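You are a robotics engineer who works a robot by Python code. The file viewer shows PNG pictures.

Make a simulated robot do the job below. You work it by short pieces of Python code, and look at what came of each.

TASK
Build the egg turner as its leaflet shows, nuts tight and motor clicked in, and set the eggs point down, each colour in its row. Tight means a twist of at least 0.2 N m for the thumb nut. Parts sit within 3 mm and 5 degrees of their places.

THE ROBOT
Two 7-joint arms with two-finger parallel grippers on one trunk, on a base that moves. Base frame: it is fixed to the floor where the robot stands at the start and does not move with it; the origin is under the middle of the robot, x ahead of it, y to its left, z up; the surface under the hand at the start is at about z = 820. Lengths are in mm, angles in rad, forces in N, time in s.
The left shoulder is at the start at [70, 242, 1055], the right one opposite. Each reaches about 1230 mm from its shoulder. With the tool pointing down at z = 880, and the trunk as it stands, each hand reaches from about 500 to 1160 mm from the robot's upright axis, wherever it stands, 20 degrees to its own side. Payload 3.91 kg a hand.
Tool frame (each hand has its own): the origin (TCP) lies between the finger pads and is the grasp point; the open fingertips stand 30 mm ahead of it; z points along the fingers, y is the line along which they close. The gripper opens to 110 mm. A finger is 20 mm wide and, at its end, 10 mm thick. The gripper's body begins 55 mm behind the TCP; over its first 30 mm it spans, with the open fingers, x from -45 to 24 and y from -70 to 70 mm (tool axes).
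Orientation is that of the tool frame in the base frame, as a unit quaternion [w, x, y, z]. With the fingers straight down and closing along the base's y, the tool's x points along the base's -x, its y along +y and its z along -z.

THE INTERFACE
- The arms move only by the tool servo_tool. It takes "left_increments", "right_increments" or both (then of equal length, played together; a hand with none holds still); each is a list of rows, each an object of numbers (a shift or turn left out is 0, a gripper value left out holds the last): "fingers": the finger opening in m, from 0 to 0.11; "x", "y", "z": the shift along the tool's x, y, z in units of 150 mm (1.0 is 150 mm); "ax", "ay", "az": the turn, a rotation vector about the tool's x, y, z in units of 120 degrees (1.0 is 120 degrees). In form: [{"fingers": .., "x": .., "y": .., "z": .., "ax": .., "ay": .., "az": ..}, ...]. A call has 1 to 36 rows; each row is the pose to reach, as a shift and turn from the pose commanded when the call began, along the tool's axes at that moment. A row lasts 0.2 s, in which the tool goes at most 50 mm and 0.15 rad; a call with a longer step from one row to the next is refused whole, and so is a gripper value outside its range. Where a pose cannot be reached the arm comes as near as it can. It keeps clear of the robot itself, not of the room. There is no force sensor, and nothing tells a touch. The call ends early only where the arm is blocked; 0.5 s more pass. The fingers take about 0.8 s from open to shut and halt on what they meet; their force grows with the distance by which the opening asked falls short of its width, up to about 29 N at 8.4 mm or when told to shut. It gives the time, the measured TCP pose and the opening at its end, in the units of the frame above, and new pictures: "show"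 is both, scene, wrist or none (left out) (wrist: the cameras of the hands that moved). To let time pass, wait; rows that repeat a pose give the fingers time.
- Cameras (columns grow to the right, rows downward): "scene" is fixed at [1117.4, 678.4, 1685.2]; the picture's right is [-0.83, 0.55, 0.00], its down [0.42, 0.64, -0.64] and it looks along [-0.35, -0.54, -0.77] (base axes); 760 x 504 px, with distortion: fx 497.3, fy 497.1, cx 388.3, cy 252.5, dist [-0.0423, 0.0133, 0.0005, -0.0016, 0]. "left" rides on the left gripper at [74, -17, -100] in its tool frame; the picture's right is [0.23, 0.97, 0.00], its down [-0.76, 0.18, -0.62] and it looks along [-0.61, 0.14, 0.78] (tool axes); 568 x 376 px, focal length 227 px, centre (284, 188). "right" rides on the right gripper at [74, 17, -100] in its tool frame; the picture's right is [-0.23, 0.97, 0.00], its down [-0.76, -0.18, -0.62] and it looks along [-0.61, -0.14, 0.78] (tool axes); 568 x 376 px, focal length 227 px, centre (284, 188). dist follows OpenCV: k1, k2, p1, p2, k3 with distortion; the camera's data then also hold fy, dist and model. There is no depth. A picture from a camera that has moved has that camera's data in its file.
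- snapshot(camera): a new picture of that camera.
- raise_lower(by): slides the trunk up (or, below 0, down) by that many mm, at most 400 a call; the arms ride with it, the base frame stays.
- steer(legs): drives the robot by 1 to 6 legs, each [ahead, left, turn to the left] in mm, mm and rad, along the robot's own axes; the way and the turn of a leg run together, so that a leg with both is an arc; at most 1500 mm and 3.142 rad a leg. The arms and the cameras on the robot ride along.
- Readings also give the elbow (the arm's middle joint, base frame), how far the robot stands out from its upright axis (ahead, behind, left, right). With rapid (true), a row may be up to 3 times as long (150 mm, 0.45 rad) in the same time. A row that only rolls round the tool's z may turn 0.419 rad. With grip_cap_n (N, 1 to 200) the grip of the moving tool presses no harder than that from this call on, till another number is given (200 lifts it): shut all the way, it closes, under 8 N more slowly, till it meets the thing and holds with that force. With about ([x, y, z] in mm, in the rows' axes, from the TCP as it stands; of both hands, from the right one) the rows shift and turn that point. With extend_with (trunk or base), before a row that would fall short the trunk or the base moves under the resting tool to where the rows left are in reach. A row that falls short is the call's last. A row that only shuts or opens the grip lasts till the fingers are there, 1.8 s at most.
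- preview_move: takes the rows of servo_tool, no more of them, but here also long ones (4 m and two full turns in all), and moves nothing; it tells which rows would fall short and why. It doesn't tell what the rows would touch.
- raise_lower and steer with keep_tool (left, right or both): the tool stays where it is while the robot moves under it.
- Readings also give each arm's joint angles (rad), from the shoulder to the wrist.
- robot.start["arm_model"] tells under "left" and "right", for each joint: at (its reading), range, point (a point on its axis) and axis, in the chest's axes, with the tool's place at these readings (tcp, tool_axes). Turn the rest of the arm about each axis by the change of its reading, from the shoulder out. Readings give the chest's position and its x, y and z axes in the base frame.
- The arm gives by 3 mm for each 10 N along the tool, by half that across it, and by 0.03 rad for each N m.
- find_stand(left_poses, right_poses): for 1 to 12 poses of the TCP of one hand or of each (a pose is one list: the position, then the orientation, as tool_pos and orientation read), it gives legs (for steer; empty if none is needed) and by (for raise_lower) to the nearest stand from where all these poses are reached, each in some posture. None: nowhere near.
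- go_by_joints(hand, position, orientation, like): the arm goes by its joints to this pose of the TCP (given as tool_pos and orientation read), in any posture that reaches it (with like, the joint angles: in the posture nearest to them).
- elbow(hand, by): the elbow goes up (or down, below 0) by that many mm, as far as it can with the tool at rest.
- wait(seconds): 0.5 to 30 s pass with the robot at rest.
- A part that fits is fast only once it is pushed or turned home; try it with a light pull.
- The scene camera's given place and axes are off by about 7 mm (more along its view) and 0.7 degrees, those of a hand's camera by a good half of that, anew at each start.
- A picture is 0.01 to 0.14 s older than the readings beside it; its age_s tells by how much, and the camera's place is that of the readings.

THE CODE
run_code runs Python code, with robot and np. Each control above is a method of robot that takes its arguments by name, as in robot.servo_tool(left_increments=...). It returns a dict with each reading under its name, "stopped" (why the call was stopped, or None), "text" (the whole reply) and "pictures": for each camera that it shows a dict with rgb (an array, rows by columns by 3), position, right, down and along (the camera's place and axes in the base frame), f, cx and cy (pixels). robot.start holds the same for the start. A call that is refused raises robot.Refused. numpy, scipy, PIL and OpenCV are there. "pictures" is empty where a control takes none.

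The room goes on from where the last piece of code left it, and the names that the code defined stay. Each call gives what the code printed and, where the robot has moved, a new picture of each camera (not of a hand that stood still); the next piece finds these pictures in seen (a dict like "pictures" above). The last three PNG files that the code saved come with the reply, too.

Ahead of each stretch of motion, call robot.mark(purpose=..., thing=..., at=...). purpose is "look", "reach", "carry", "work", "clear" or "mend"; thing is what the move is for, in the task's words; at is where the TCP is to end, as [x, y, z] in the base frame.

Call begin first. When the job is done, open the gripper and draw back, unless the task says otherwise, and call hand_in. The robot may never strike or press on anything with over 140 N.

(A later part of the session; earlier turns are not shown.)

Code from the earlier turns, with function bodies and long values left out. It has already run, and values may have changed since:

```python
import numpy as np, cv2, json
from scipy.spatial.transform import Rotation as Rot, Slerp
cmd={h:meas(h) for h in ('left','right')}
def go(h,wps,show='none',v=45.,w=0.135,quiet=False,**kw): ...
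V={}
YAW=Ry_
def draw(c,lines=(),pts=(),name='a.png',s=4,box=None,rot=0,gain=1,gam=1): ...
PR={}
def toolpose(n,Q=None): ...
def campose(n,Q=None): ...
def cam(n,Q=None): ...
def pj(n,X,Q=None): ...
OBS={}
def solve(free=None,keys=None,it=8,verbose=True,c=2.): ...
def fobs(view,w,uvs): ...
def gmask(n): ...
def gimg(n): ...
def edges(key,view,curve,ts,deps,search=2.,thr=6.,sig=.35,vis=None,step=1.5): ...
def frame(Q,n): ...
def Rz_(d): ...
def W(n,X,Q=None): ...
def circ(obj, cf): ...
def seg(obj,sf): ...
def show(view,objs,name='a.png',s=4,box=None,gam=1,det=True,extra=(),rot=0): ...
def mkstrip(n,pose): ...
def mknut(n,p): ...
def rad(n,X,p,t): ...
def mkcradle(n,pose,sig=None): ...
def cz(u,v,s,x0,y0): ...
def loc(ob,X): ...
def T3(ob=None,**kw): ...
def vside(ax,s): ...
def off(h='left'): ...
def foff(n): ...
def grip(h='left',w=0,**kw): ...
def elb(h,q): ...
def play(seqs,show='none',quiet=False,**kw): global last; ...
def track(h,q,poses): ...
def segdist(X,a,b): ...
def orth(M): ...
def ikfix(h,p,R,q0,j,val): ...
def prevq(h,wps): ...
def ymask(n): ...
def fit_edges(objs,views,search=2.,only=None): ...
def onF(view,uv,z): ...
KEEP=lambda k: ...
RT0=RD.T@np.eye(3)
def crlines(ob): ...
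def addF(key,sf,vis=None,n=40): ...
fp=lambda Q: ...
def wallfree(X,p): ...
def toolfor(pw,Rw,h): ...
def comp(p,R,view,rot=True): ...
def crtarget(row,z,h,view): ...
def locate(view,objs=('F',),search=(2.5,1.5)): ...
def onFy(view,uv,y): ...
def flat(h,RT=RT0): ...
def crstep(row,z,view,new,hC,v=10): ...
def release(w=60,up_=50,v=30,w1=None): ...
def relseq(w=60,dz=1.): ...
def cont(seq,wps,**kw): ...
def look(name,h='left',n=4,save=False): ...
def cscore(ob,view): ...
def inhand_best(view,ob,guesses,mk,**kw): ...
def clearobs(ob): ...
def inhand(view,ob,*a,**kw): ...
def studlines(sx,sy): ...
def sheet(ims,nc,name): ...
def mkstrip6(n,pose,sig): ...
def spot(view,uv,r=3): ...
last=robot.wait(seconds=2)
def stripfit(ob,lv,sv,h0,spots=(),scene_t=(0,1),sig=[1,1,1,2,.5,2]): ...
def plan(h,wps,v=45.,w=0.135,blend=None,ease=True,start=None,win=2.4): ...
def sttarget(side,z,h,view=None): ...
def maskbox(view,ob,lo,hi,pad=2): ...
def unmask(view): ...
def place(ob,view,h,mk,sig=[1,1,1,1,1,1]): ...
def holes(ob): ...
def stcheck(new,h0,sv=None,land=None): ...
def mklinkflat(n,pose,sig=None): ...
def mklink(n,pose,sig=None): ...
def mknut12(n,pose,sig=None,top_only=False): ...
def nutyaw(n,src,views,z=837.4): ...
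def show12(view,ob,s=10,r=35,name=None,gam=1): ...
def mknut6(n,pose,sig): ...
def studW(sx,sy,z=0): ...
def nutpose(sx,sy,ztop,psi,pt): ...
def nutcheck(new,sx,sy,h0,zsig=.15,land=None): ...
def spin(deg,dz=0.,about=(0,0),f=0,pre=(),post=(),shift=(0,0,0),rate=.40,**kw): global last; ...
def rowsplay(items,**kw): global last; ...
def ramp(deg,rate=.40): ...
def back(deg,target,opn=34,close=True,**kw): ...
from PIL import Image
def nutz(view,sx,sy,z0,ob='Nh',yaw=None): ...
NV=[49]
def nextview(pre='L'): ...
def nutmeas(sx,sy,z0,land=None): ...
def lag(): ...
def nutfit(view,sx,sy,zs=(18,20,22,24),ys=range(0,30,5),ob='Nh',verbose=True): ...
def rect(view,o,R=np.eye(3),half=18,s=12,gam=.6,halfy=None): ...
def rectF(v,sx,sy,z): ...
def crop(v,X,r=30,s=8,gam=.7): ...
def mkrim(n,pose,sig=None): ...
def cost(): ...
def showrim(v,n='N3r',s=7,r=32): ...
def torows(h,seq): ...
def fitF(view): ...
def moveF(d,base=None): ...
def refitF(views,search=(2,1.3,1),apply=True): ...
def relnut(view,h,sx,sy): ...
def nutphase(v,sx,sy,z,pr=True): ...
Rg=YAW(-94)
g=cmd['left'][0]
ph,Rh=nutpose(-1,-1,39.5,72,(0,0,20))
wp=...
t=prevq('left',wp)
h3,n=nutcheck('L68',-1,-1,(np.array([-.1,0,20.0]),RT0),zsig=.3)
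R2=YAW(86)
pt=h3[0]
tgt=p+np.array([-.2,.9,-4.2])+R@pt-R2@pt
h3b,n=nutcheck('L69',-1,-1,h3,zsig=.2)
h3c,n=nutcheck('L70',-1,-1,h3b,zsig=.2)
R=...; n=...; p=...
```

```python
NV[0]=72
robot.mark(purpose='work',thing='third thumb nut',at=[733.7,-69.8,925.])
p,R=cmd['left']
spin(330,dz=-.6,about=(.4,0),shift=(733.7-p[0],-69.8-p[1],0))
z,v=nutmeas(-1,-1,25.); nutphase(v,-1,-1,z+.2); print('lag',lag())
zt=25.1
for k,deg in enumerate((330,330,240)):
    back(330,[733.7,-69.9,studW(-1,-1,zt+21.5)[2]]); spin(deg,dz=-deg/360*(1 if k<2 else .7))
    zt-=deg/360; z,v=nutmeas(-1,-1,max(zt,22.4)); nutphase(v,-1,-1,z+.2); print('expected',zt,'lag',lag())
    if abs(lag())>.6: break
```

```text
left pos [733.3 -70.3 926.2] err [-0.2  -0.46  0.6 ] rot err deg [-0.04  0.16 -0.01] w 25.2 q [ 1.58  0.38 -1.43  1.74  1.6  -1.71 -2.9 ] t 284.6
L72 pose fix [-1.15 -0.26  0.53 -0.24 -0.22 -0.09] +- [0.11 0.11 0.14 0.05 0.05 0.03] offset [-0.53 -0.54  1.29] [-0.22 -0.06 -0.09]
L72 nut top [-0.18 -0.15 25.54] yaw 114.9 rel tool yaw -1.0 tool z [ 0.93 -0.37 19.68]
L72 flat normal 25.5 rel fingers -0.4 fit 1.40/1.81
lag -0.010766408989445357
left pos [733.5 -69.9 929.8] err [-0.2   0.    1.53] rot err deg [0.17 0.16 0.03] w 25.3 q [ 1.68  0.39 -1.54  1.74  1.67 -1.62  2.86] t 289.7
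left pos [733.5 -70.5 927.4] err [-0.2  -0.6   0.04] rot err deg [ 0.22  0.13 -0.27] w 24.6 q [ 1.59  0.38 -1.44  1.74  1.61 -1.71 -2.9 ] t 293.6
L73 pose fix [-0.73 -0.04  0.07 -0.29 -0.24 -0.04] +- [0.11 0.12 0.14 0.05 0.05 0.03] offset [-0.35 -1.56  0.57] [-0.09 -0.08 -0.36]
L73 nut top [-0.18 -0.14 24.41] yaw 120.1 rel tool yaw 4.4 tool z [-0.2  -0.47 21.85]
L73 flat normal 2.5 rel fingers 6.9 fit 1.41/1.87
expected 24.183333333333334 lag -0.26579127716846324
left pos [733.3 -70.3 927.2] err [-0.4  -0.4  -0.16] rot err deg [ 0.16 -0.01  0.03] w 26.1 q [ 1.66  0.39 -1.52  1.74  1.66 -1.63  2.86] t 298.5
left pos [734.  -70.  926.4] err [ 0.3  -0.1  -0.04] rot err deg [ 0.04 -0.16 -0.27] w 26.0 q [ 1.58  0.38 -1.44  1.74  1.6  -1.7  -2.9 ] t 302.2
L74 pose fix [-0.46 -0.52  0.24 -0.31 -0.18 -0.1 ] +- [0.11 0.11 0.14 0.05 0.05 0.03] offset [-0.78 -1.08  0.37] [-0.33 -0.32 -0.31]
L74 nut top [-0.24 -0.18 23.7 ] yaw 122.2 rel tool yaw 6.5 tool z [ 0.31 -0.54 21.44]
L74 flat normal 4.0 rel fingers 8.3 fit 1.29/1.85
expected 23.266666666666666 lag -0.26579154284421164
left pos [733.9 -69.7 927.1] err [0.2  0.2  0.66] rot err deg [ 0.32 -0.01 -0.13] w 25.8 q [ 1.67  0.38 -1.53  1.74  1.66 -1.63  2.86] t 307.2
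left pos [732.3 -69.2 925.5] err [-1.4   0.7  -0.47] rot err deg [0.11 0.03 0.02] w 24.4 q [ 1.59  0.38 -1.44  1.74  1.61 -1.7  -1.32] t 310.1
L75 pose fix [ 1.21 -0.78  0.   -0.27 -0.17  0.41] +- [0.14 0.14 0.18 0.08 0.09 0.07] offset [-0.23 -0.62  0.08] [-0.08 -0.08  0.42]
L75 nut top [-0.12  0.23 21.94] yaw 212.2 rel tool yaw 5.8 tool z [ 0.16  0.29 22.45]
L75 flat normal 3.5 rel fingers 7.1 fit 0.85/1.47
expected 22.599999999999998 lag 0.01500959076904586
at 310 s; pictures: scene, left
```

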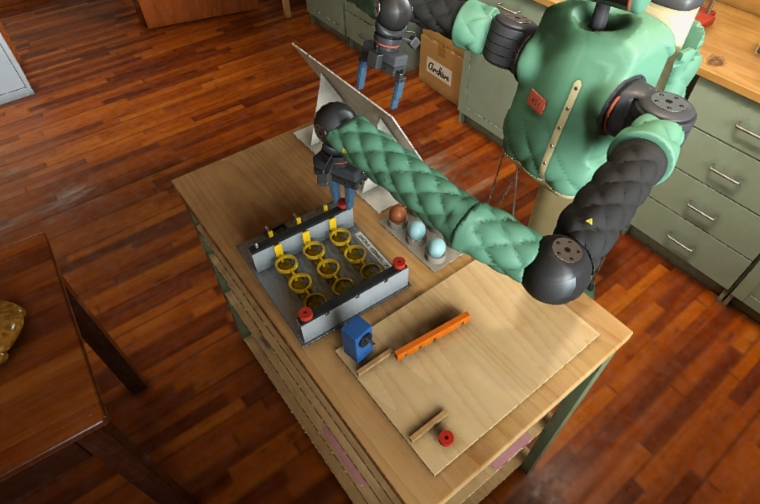

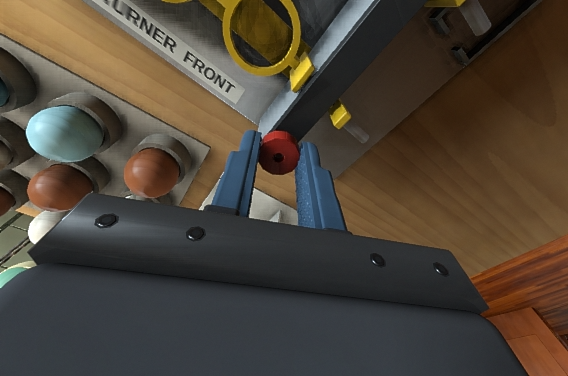

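```python
spin(45,dz=-.1,rate=.2,grip_cap_n=200); z,v=nutmeas(-1,-1,22.3); nutphase(v,-1,-1,22.3); print('lag',lag())
```

```text
left pos [734.2 -71.4 927.1] err [ 0.5  -1.5   1.23] rot err deg [ 0.23 -0.04  0.13] w 25.8 q [ 1.59  0.38 -1.44  1.74  1.61 -1.7  -2.11] t 311.5
L76 pose fix [ 1.09  0.61  0.05 -0.17 -0.19  0.52] +- [0.11 0.09 0.11 0.04 0.06 0.03] offset [ 0.82 -0.88  0.59] [ 0.08 -0.18  0.68]
L76 nut top [ 0.06  0.19 22.69] yaw 163.1 rel tool yaw 1.4 tool z [-0.6   0.23 22.09]
L76 flat normal 13.0 rel fingers 1.3 fit 1.24/1.82
lag 0.13184154854345814
at 311 s; pictures: scene, left
```

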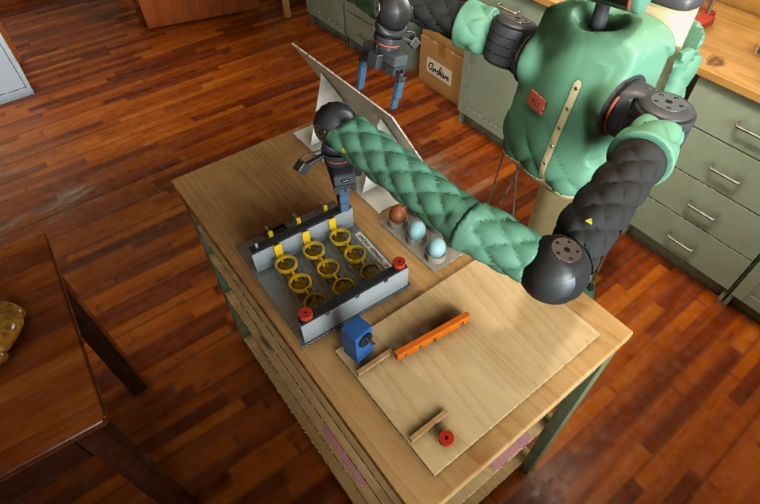

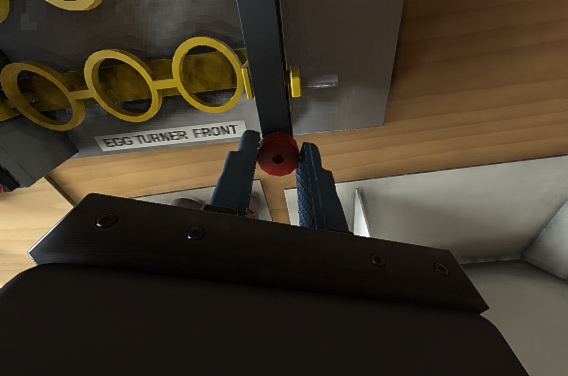

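```python
spin(14,rate=.12); z,v=nutmeas(-1,-1,22.5); nutphase(v,-1,-1,22.5); print('lag',lag())
a=[rectF(v,-1,-1,22.5) for v in ('L75','L76',v)]
Image.fromarray(np.hstack(a)).save('a.png')
```

```text
left pos [734.3 -71.6 927. ] err [ 0.6  -1.7   1.13] rot err deg [0.25 0.04 0.23] w 24.8 q [ 1.59  0.38 -1.44  1.74  1.6  -1.71 -2.35] t 312.3
L77 pose fix [ 0.78  0.07 -0.82 -0.15  0.31  0.25] +- [0.1  0.09 0.11 0.04 0.05 0.02] offset [ 1.15 -1.17  0.53] [0.08 0.38 0.52]
L77 nut top [ 0.07  0.16 22.78] yaw 146.7 rel tool yaw -0.9 tool z [-0.75  0.2  21.96]
L77 flat normal 12.0 rel fingers 14.5 fit 1.35/1.82
lag 0.22738830052338976
at 312 s; pictures: scene, left, a.png
```

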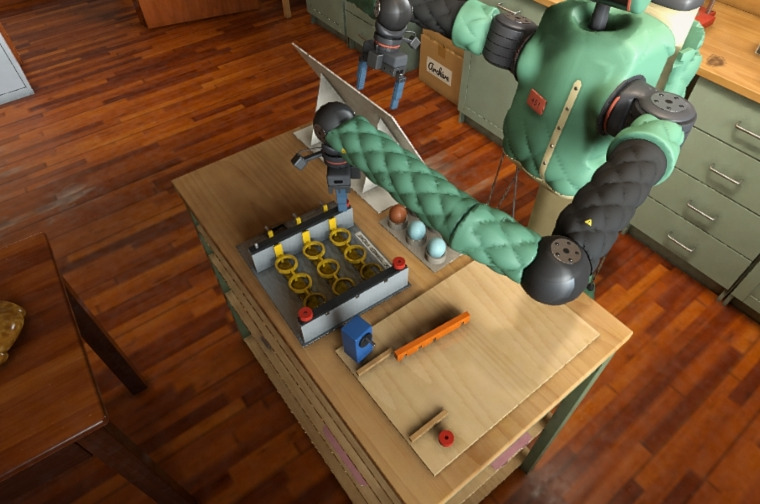

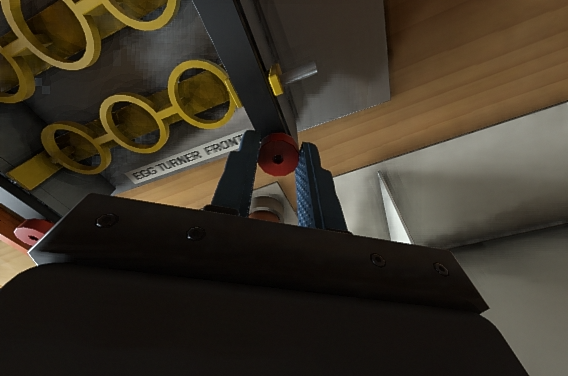

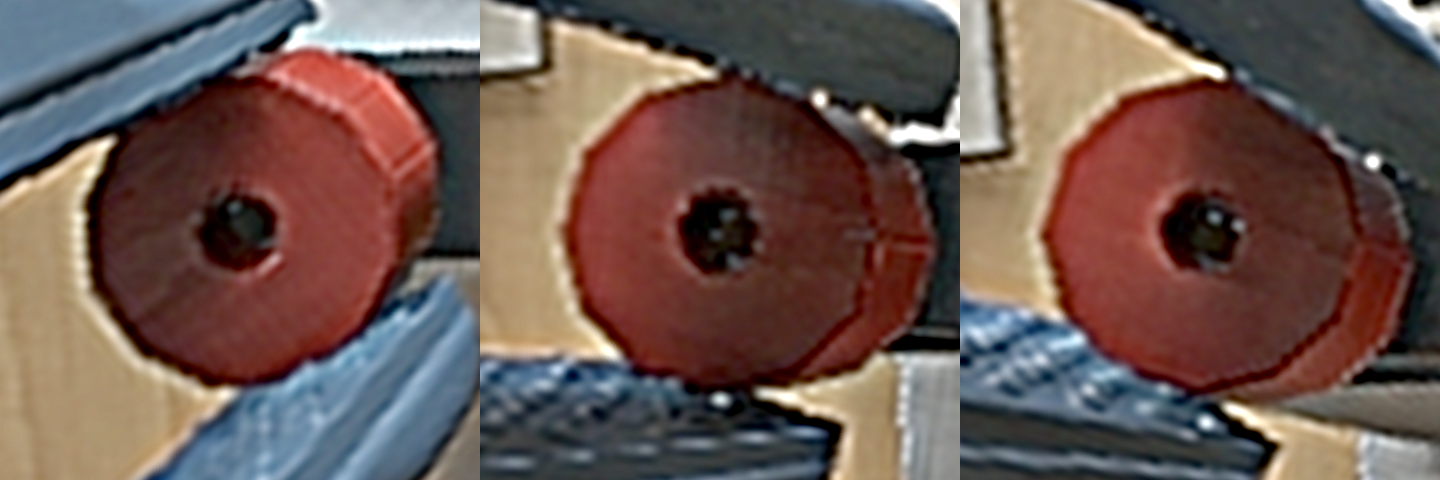

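```python
spin(20,rate=.12,shift=(.4,-1.2,.5)); z,v=nutmeas(-1,-1,22.5); nutphase(v,-1,-1,22.5); print('lag',lag()); look('S78','scene',8); refitF(['S78'],apply=False)
```

```text
left pos [734.4 -71.1 927. ] err [0.3  0.   0.63] rot err deg [ 0.15 -0.2   0.54] w 25.3 q [ 1.6   0.38 -1.45  1.74  1.61 -1.7  -2.7 ] t 313.6
L78 pose fix [ 1.02 -1.14 -0.04 -0.12  0.41  0.15] +- [0.11 0.1  0.12 0.04 0.06 0.03] offset [ 0.98 -1.14  0.3 ] [-0.04  0.31  0.65]
L78 nut top [ 0.07  0.05 22.88] yaw 131.5 rel tool yaw 3.9 tool z [-1.66 -0.03 22.13]
L78 flat normal 13.0 rel fingers 5.3 fit 1.12/1.86
lag 0.5361192401291215
['S78'] shift [-0.15  0.22 -0.22] n 484 F [840.97  41.3  881.67   1.51]
at 314 s; pictures: scene, left
```

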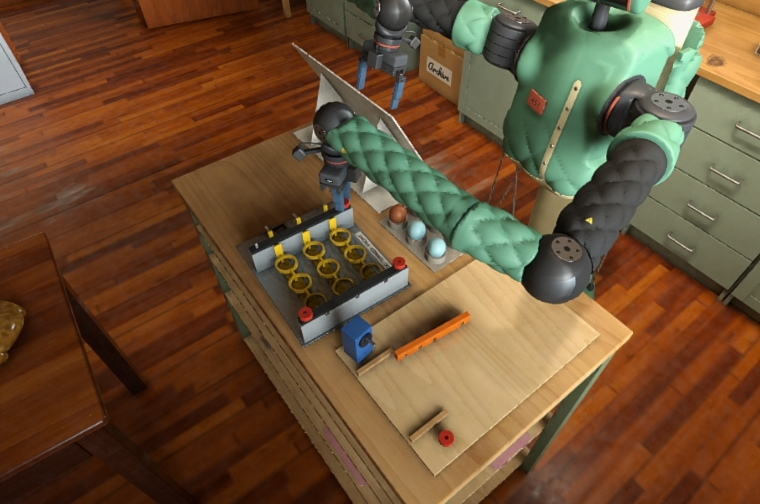

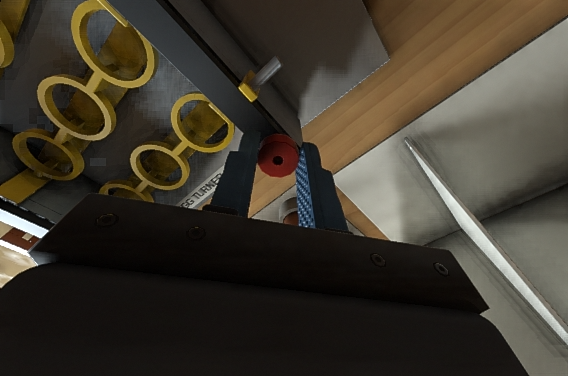

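```python
p,R=cmd['left']
robot.mark(purpose='clear',thing='third thumb nut',at=[float(v) for v in p+[0,0,26]])
rowsplay([((0,0,0),0,38)]); z,v=nutmeas(-1,-1,22.5); nutphase(v,-1,-1,22.5)
def spring(va,vb):
    d=np.degrees(Rot.from_matrix(toolpose(vb)[1]@toolpose(va)[1].T).as_rotvec()); print('spring back deg',d,'-> N m',round(-np.radians(d[2])/.03,2))
spring('L78',v)
```

```text
left pos [734.2 -70.8 926.8] err [0.1  0.3  0.43] rot err deg [ 0.21 -0.1   0.02] w 37.6 q [ 1.6   0.38 -1.45  1.74  1.61 -1.7  -2.71] t 314.5
L79 pose fix [ 1.08 -1.11  0.51 -0.17  0.39  0.08] +- [0.12 0.1  0.12 0.04 0.06 0.03] offset [ 0.7  -0.8   0.18] [-0.    0.38  0.03]
L79 nut top [ 0.07  0.04 23.04] yaw 131.5 rel tool yaw 4.5 tool z [-1.19 -0.03 21.85]
L79 flat normal 13.0 rel fingers 6.0 fit 0.94/1.38
spring back deg [ 0.04  0.06 -0.62] -> N m 0.36
at 315 s; pictures: scene, left
```

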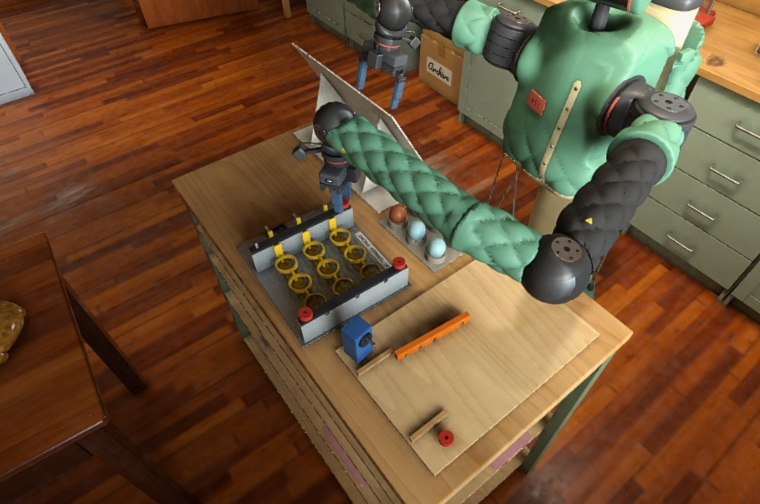

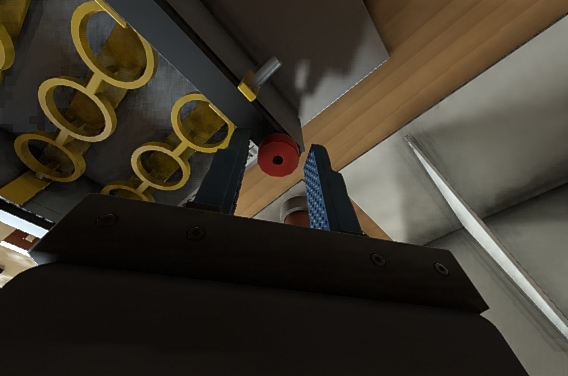

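```python
p,R=cmd['left']; g=np.array([853.5,474.6,859.3]); Rg=YAW(-69.6)
wp=[(p+[0,0,26],R,38,30),(p+[12,30,36],YAW(-220),38),([795,160,972],YAW(-160),38),([845,420,925],YAW(-88),38),(g+[0,0,32],Rg,38),(g,Rg,38,14)]
t=prevq('left',wp); print(t); assert 'short' not in t
robot.mark(purpose='reach',thing='fourth thumb nut',at=[float(v) for v in g])
go('left',wp); look('L80')
for s_ in (3,2,1.2): fit_edges(['M2'],['L80'],s_); solve(free=['dL80'],keys=lambda k:k[0]=='e' and k[2]=='L80',verbose=False)
pp,RR=toolpose('L80'); pt4=RR.T@(PR['M2'][:3]-pp); print(pt4)
look('S80','scene',8); refitF(['S80'])
```

```text
every row is in reach
left pos [853.5 476.7 859.6] err [0.  2.1 0.3] rot err deg [-0.03  0.16 -0.04] w 37.6 q [ 1.52  1.01 -1.47  1.51  1.54 -1.63 -0.72] t 321.0
[-0.62  0.7  22.61]
['S80'] shift [-0.17  0.11 -0.18] n 485 F [840.8   41.41 881.67   1.34]
at 321 s; pictures: scene, left
```

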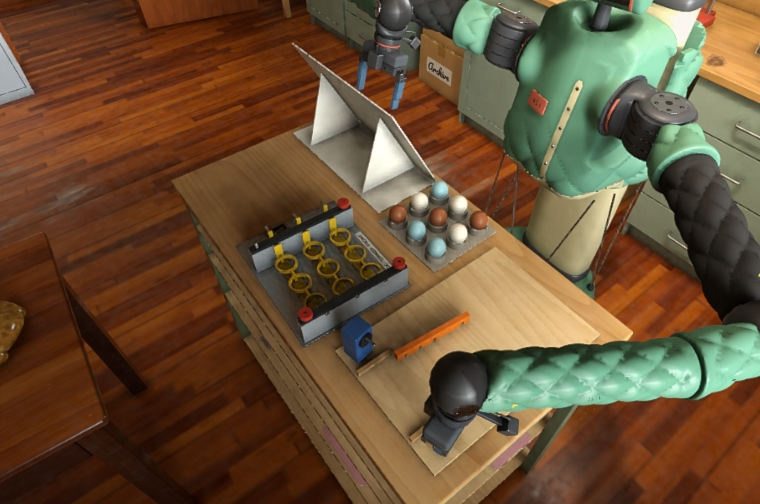

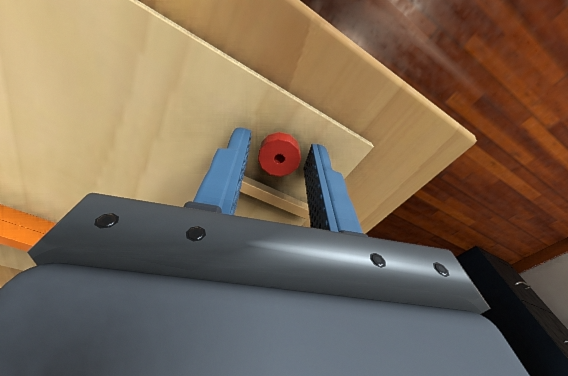

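```python
grip('left',0,grip_cap_n=16); g=cmd['left'][0]
ph,Rh=nutpose(1,-1,36.5,104,(-.6,0,22.4))
wp=[(g+[0,0,25],Rg,0,22),([865,410,945],YAW(-40),0),([895,240,978],YAW(15),0),([942,10,962],YAW(80),0),(ph+[0,5,12],YAW(100),0),(ph,Rh,0,10)]
t=prevq('left',wp); print(t); assert 'short' not in t
robot.mark(purpose='carry',thing='fourth thumb nut',at=[float(v) for v in ph])
go('left',wp); print(last["left joints allow a turn about the tool's z of"], last['left_elbow'])
h4,n=nutcheck('L81',1,-1,(np.array([-.6,0,22.4]),RT0),zsig=.3)
```

```text
left pos [853.1 477.1 859.8] err [-0.4  2.5  0.5] rot err deg [-0.22 -0.12 -0.04] w 26.1 q [ 1.52  1.01 -1.46  1.51  1.54 -1.62 -0.72] t 322.1
every row is in reach
left pos [954.2 -65.8 942.2] err [0.74 0.18 1.63] rot err deg [ 0.14  0.18 -0.1 ] w 26.1 q [ 1.64  0.18 -1.49  1.08  1.58 -1.68  2.72] t 328.5
[5.585, -0.175] [608.3, 307.3, 1084.3]
L81 pose fix [ 0.31 -0.12 -1.04  0.01  0.14  0.12] +- [0.13 0.22 0.19 0.08 0.06 0.04] offset [ 0.49 -0.45  0.37] [0.17 0.33 0.01]
Nh world [953.81 -66.3  918.81 102.92   0.34  -0.22] +- [0.11 0.16 0.28 2.52 0.48 0.48] in tool [-0.05 -0.01 22.14] [ 0.05  0.03 -1.09]
nut top rel. stud foot [ 0.48 -0.92 37.13] yaw 102.9208482572213
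at 328 s; pictures: scene, left
```

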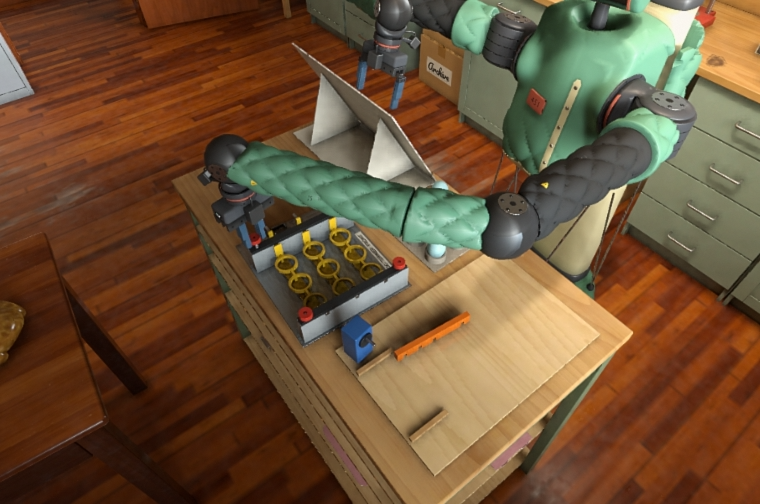

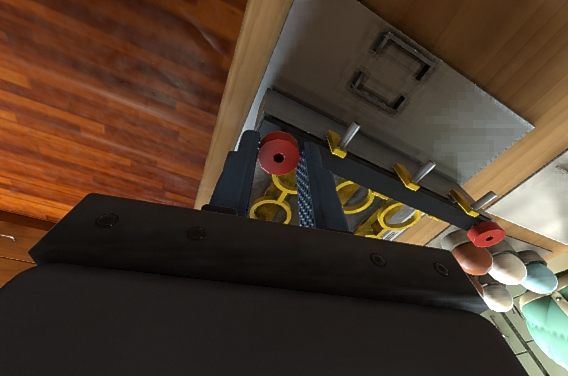

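```python
p,R=cmd['left']
robot.mark(purpose='carry',thing='fourth thumb nut',at=[float(v) for v in p-[0,0,13]])
go('left',[(p+[-.3,.7,-2.8],YAW(112),0,4)],w=.1); h4b,n=nutcheck('L82',1,-1,h4,zsig=.2)
if np.hypot(*n[:2])<1.15:
    p,R=cmd['left']; d=np.r_[-.4*n[:2],0]
    go('left',[(p+d+[0,0,-2.5],R,0,3),(p+d+[0,0,24.0-n[2]],R,0,4)]); h4c,n=nutcheck('L83',1,-1,h4b,zsig=.2)
```

```text
left pos [953.9 -65.3 938.8] err [ 0.74 -0.02  1.03] rot err deg [ 0.03 -0.16 -0.08] w 26.1 q [ 1.64  0.18 -1.49  1.09  1.58 -1.68  2.86] t 329.4
L82 pose fix [ 0.22 -0.35 -1.03 -0.04  0.12  0.19] +- [0.14 0.22 0.19 0.08 0.06 0.04] offset [ 0.12 -0.99  0.15] [0.06 0.05 0.12]
Nh world [953.33 -66.31 915.89 112.04   0.2    0.11] +- [0.11 0.12 0.19 2.58 0.48 0.48] in tool [ 0.08 -0.04 22.03] [0.12 0.16 1.02]
nut top rel. stud foot [-0.01 -0.91 34.22] yaw 112.04007894177575
left pos [952.7 -65.3 929.6] err [-0.46 -0.39  2.04] rot err deg [ 0.03 -0.16 -0.08] w 26.1 q [ 1.63  0.19 -1.49  1.09  1.57 -1.67  2.86] t 330.5
L83 pose fix [ 0.48 -0.29 -0.98 -0.02  0.15  0.14] +- [0.14 0.21 0.19 0.09 0.06 0.04] offset [ 0.06 -0.61  1.18] [0.05 0.03 0.02]
Nh world [953.41 -65.65 906.83 110.58   0.22   0.29] +- [0.11 0.12 0.19 2.44 0.48 0.48] in tool [ 0.21 -0.12 21.91] [ 0.05  0.15 -1.37]
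nut top rel. stud foot [ 0.08 -0.26 25.16] yaw 110.57731802247646
at 331 s; pictures: scene, left
```

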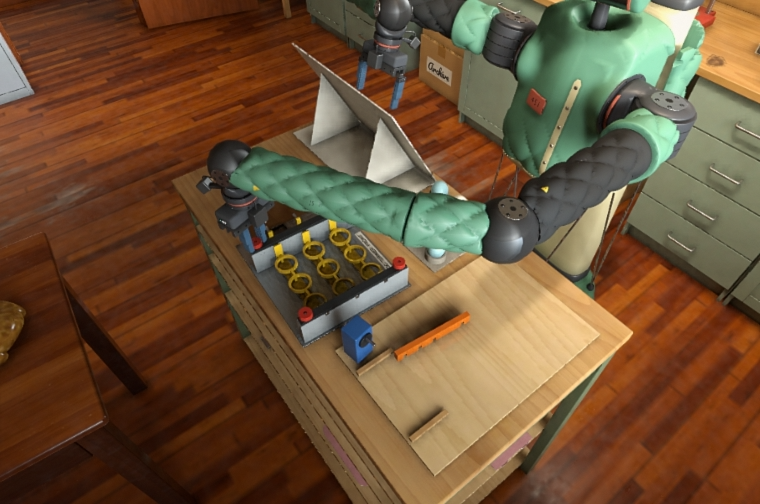

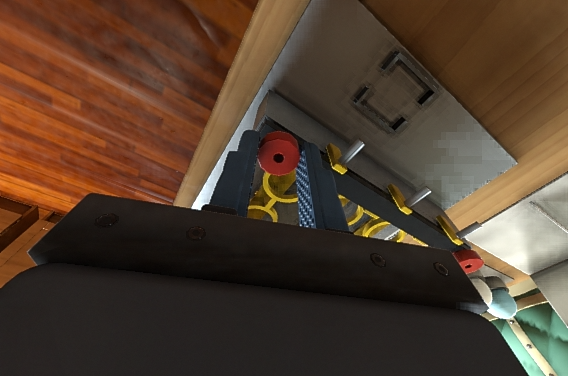

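```python
NV[0]=84
robot.mark(purpose='work',thing='fourth thumb nut',at=[953.1,-65.2,925.])
p,R=cmd['left']
spin(330,dz=-.6,about=(.1,0),shift=(953.1-p[0],-65.2-p[1],0))
z,v=nutmeas(1,-1,25.); nutphase(v,1,-1,z+.2); print('lag',lag())
zt=25.1
for k,deg in enumerate((330,330,240)):
    back(330,[953.1,-65.2,studW(1,-1,zt+21.3)[2]]); spin(deg,dz=-deg/360*(1 if k<2 else .7))
    zt-=deg/360; z,v=nutmeas(1,-1,max(zt,22.4)); nutphase(v,1,-1,z+.2); print('expected',zt,'lag',lag())
    if abs(lag())>.6: break
else:
    spin(44,dz=-.1,rate=.2,grip_cap_n=200); z,v=nutmeas(1,-1,22.4); nutphase(v,1,-1,22.4); print('lag',lag())
```

```text
left pos [953.1 -65.8 928.1] err [ 0.04 -0.57  1.14] rot err deg [ 0.1  -0.4  -0.17] w 26.1 q [ 1.63  0.19 -1.49  1.09  1.57 -1.67 -2.9 ] t 334.1
L84 pose fix [ 0.21 -0.27 -0.55 -0.03  0.13 -0.1 ] +- [0.17 0.19 0.19 0.09 0.1  0.05] offset [ 0.35 -0.98  0.72] [ 0.06 -0.18 -0.24]
L84 nut top [-0.04 -0.24 23.05] yaw 141.7 rel tool yaw -0.0 tool z [-0.5  -0.31 22.95]
L84 flat normal 21.5 rel fingers -0.3 fit 1.52/1.72
lag -0.17448825424715628
left pos [953.4 -65.7 928.1] err [ 0.3  -0.5   0.03] rot err deg [0.   0.   0.02] w 25.0 q [ 1.63  0.19 -1.5   1.09  1.58 -1.66  2.86] t 339.4
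left pos [954.  -63.4 927.1] err [ 0.9   1.8  -0.06] rot err deg [ 0.25  0.03 -0.07] w 25.0 q [ 1.62  0.19 -1.48  1.09  1.56 -1.67 -2.9 ] t 343.0
L85 pose fix [ 0.12 -1.08 -0.7  -0.16  0.13 -0.01] +- [0.17 0.19 0.18 0.09 0.09 0.05] offset [ 0.7  -0.39 -0.43] [ 0.03  0.19 -0.14]
L85 nut top [ 0.07  0.   22.33] yaw 141.2 rel tool yaw -0.6 tool z [-0.39  0.07 22.73]
L85 flat normal 23.0 rel fingers 1.1 fit 1.51/1.78
expected 24.183333333333334 lag -0.06615950216632885
left pos [953.7 -63.1 927.3] err [0.6  2.1  0.14] rot err deg [0.16 0.03 0.02] w 25.7 q [ 1.63  0.19 -1.49  1.09  1.58 -1.67  2.86] t 348.5
left pos [953.5 -65.7 926.6] err [ 0.4  -0.5   0.36] rot err deg [ 0.11 -0.04 -0.17] w 24.9 q [ 1.62  0.19 -1.49  1.09  1.57 -1.67 -2.9 ] t 352.1
L86 pose fix [ 0.15 -0.24 -0.51 -0.01  0.12  0.1 ] +- [0.17 0.19 0.19 0.09 0.1  0.05] offset [ 0.3  -0.8  -0.34] [ 0.09  0.12 -0.08]
L86 nut top [-0.04 -0.15 20.45] yaw 141.7 rel tool yaw -0.3 tool z [-0.31 -0.29 23.78]
L86 flat normal 23.5 rel fingers 1.6 fit 1.51/1.87
expected 23.266666666666666 lag -0.17448895222965505
left pos [953.5 -65.7 926.4] err [ 0.4  -0.5   0.16] rot err deg [ 0.09 -0.06  0.17] w 26.2 q [ 1.63  0.19 -1.49  1.09  1.57 -1.67  2.86] t 357.3
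left pos [953.1 -66.3 925.3] err [ 0.   -1.1  -0.47] rot err deg [ 0.2  -0.16  0.21] w 25.8 q [ 1.63  0.18 -1.5   1.09  1.57 -1.66 -1.32] t 360.4
L87 pose fix [ 0.98  0.13  0.6   0.29  0.06 -0.09] +- [0.08 0.12 0.18 0.06 0.04 0.03] offset [ 0.99 -1.39  0.11] [ 0.5  -0.02  0.06]
L87 nut top [ 0.25 -0.13 23.71] yaw 235.5 rel tool yaw 3.4 tool z [ 0.38 -0.97 20.51]
L87 flat normal 4.0 rel fingers 11.9 fit 2.09/2.29
expected 22.599999999999998 lag 0.20764963406053172
left pos [953.9 -65.5 925.5] err [ 0.8  -0.3  -0.17] rot err deg [-0.23 -0.02  0.95] w 24.2 q [ 1.63  0.19 -1.49  1.09  1.57 -1.67 -2.08] t 361.9
L88 pose fix [ 1.74  0.37 -0.85  0.09  0.29  0.24] +- [0.13 0.12 0.14 0.05 0.06 0.04] offset [ 2.37 -0.69 -1.07] [-0.17  0.38  1.14]
L88 nut top [ 0.1  -0.14 20.88] yaw 186.9 rel tool yaw -2.2 tool z [-1.82 -0.73 22.06]
L88 flat normal 21.5 rel fingers 12.4 fit 1.50/1.68
lag 0.9468116564140804
at 362 s; pictures: scene, left
```

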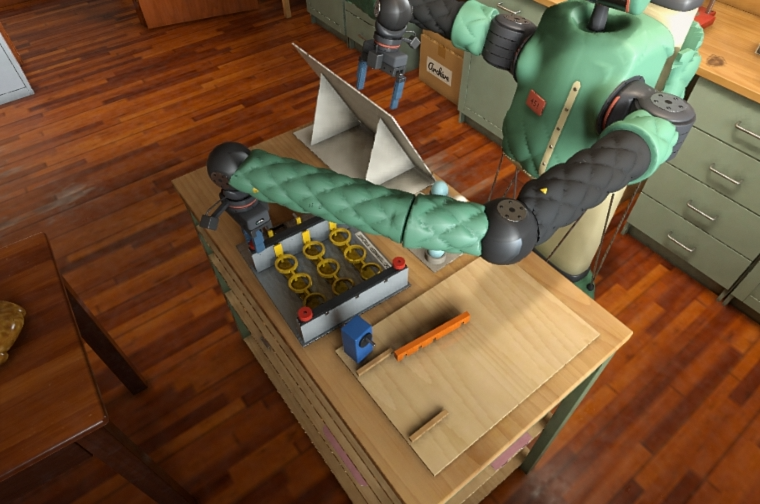

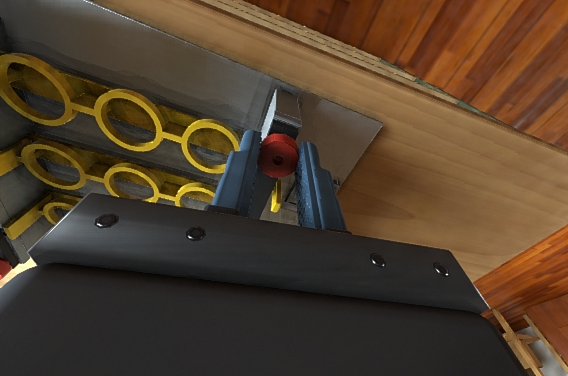

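```python
p,R=cmd['left']
robot.mark(purpose='clear',thing='fourth thumb nut',at=[float(v) for v in p+[0,0,26]])
rowsplay([((0,0,0),0,38)]); z,v=nutmeas(1,-1,22.3); nutphase(v,1,-1,22.3); spring('L88',v)
look('S89','scene',8); dF=refitF(['S89'],apply=False)
sk=W('F',[35,-176,-58])[0]
a=[crop(v,sk,55,4,.55) for v in ('L68','L81','L83')]
mo=np.array([890,232,870.])
b=[crop(v,mo,70,3,.7) for v in ('L53','L55','L58')]; b=[np.pad(x,((10,10),(10,10),(0,0))) for x in b]
Image.fromarray(np.vstack([np.hstack(a),np.hstack(b)])).save('a.png')
import os; print([f for f in os.listdir('.') if f.endswith('.png')][:80])
```

```text
left pos [954.3 -64.5 925.1] err [ 1.2   0.7  -0.57] rot err deg [-0.12  0.11  0.26] w 38.2 q [ 1.63  0.19 -1.49  1.09  1.57 -1.67 -2.09] t 362.7
L89 pose fix [ 0.87  0.51 -0.36  0.03  0.28  0.26] +- [0.13 0.11 0.15 0.05 0.06 0.04] offset [ 1.8   0.88 -1.03] [-0.13  0.4   0.45]
L89 nut top [ 0.13 -0.31 21.01] yaw 188.3 rel tool yaw -0.2 tool z [-1.47  1.12 21.97]
L89 flat normal 20.0 rel fingers 11.6 fit 1.61/1.68
spring back deg [ 0.04  0.03 -0.69] -> N m 0.4
['S89'] shift [ 0.13 -0.41 -0.11] n 471 F [840.8   41.41 881.67   1.34]
['L4.png', 's0.png', 'a.png', 'c.png', 's1.png', 'l0.png', 'lf1.png', 'lf0.png', 'r0.png', 'L2.png', 'b.png']
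at 363 s; pictures: scene, left, a.png
```

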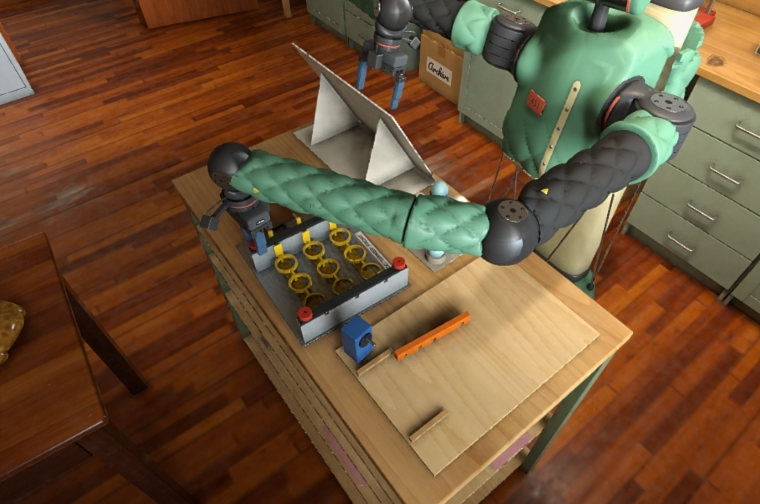

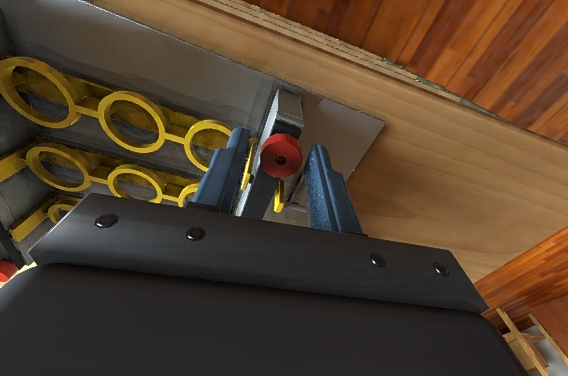

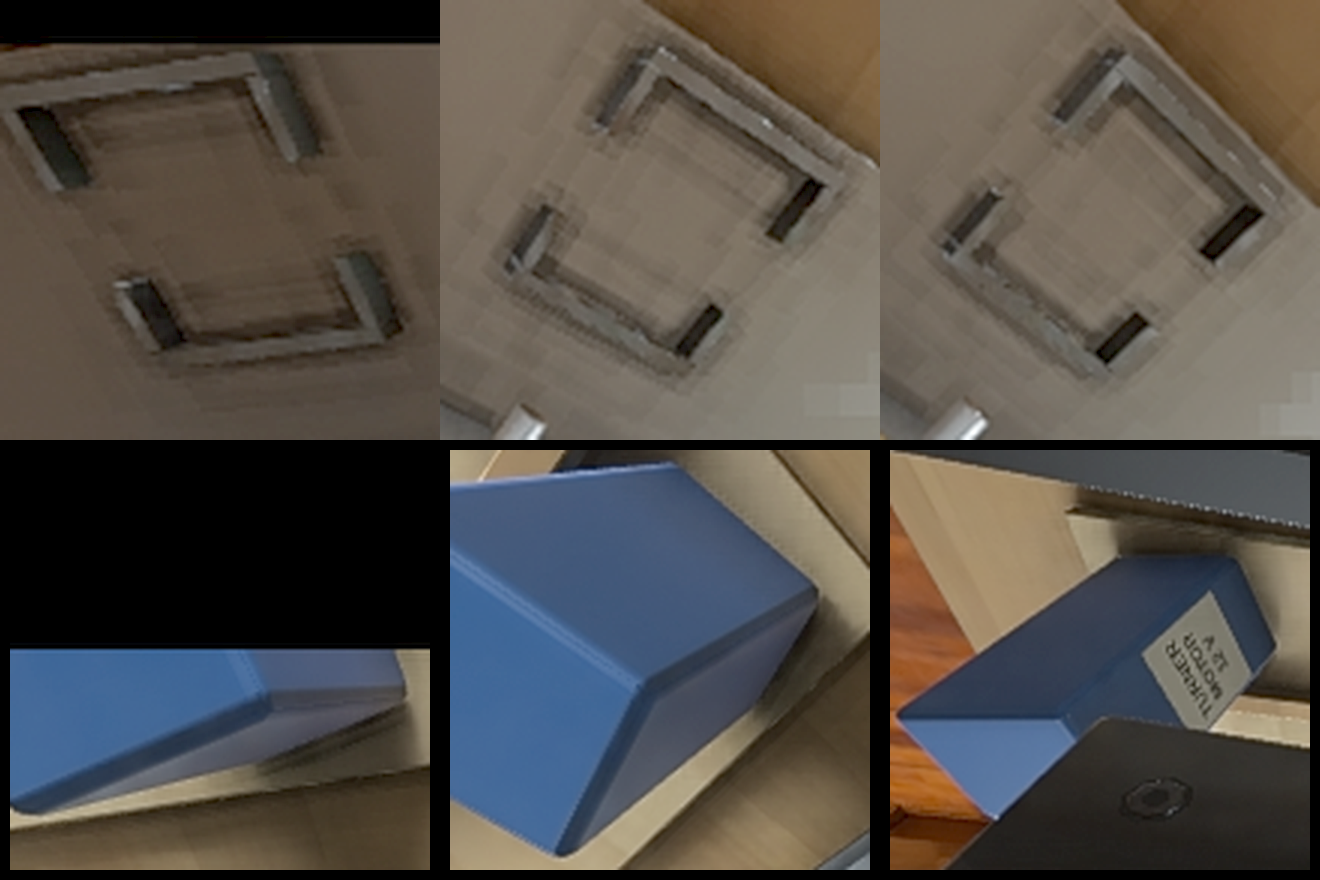

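View lf1.png

```text
The path lf1.png is not an absolute path, it should start with `/`. Maybe you meant /lf1.png?
```

```python
print(os.getcwd())
Image.open('lf1.png').save('b.png')
mo=np.array([890,232,870.]); good=[]
for v in V:
    if v[0]=='L' and 'T' in V[v]:
        p,Rc=campose(v); Y=(mo-p)@Rc; uv=pj(v,mo)[0]
        if Y[2]>0 and 20<uv[0]<548 and 20<uv[1]<200+(uv[0]-90)*.1: good.append((v,uv.round(),round(Y[2])))
print(good)
ims=[crop(v,mo,70,2,.7) for v,_,_ in good][:20]
while len(ims)%5: ims.append(ims[0]*0)
Image.fromarray(np.vstack([np.hstack(ims[i:i+5]) for i in range(0,len(ims),5)])).save('a.png')
```

```text
/workdir/runs/start0
[('L36', array([161.,  42.]), 139), ('L37', array([166.,  46.]), 141), ('L38', array([157.,  48.]), 131), ('L41', array([271., 218.]), 238), ('L42', array([272., 218.]), 234), ('L48', array([221., 213.]), 214), ('L49', array([221., 213.]), 214), ('L50', array([221., 213.]), 214), ('L51', array([222., 213.]), 214), ('L54', array([143.,  33.]), 127), ('L55', array([136.,  87.]), 144), ('L58', array([ 89., 174.]), 210), ('L59', array([ 61., 147.]), 188), ('L60', array([ 53., 152.]), 181)]
at 363 s; pictures: b.png, a.png
```

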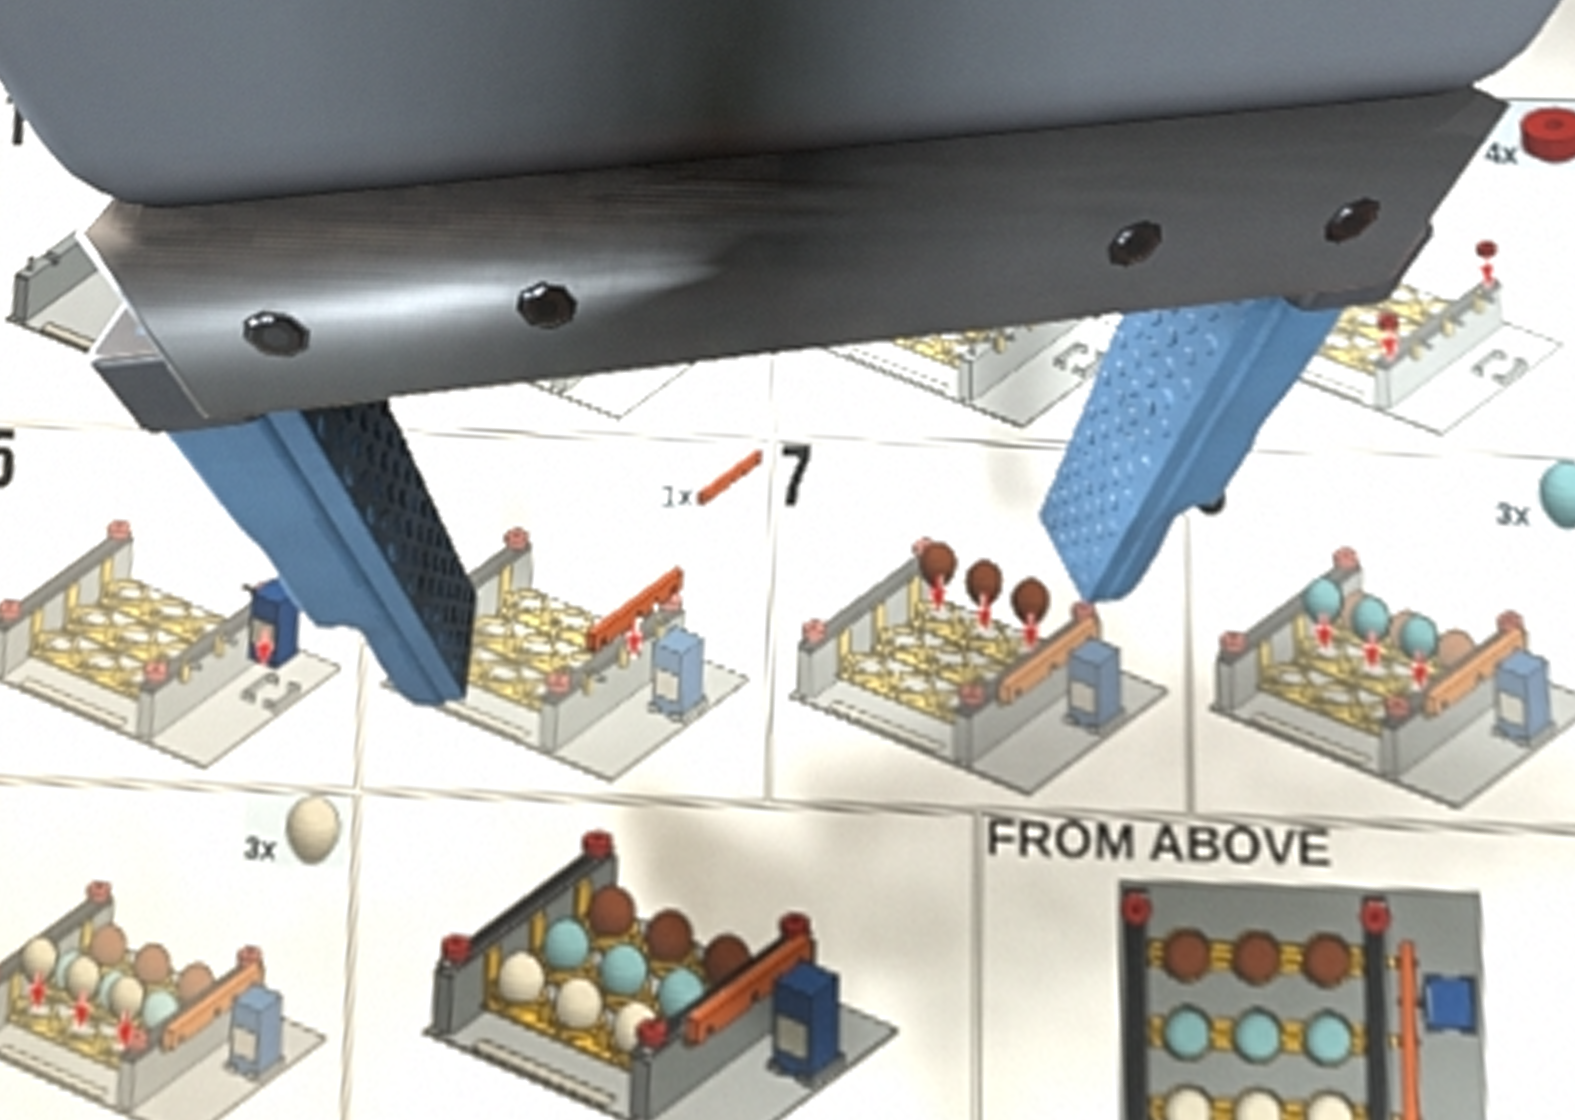

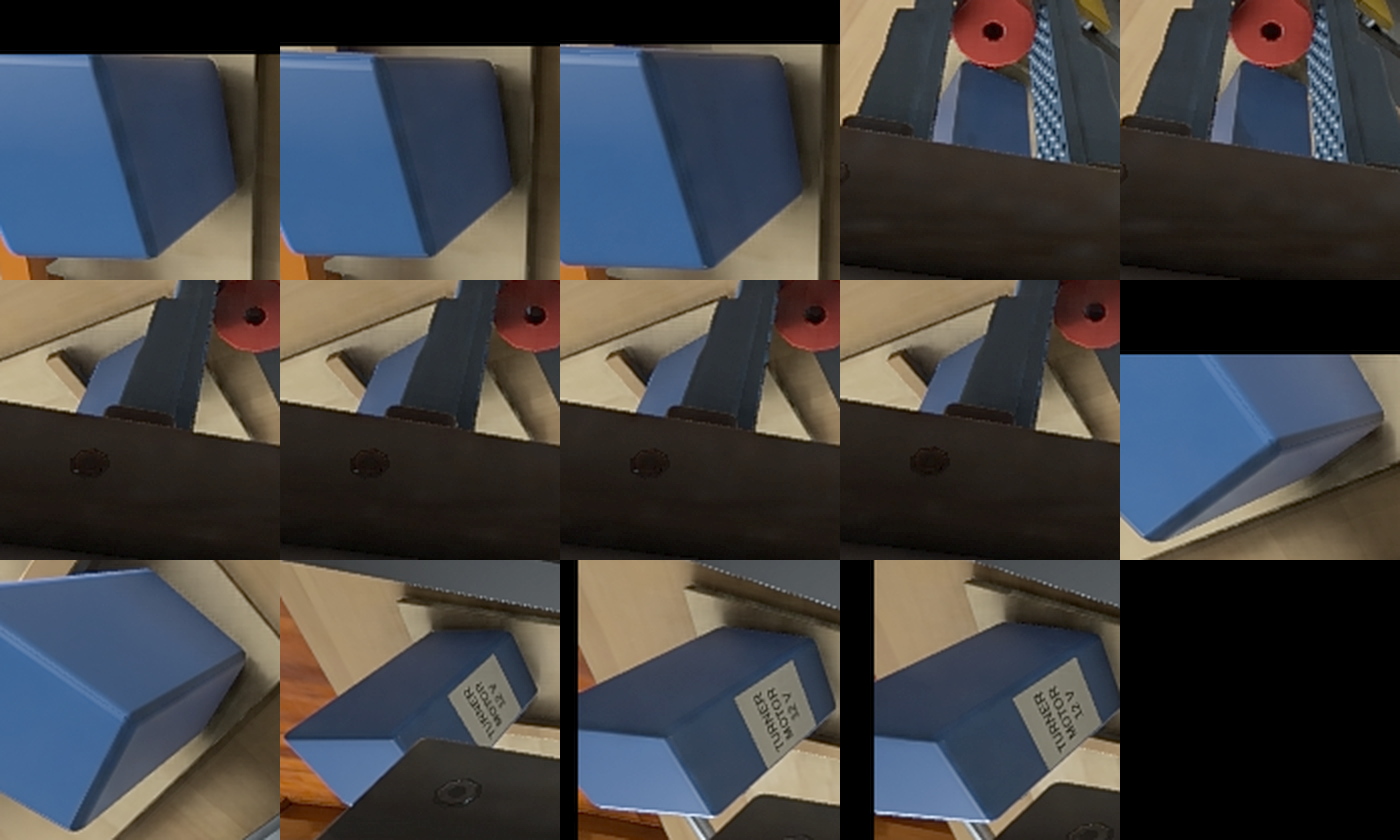

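```python
for v in ('L53','L54','L55','L58','L59','L60'): PR['d'+v][:]=0; 
for k in [k for k in OBS if k[0]=='e' and k[2] in ('L53','L54','L55','L58','L59','L60')]: del OBS[k]
A=np.array(draw(cam('L55'),[],[],None,4,(0,0,200,160))); B=np.array(draw(cam('L59'),[],[],None,4,(0,80,150,240)))
Image.fromarray(np.hstack([A,B])).save('a.png'); draw(cam('S80'),[],[],'b.png',12,(330,305,400,380))
```

```text
at 363 s; pictures: a.png, b.png
```

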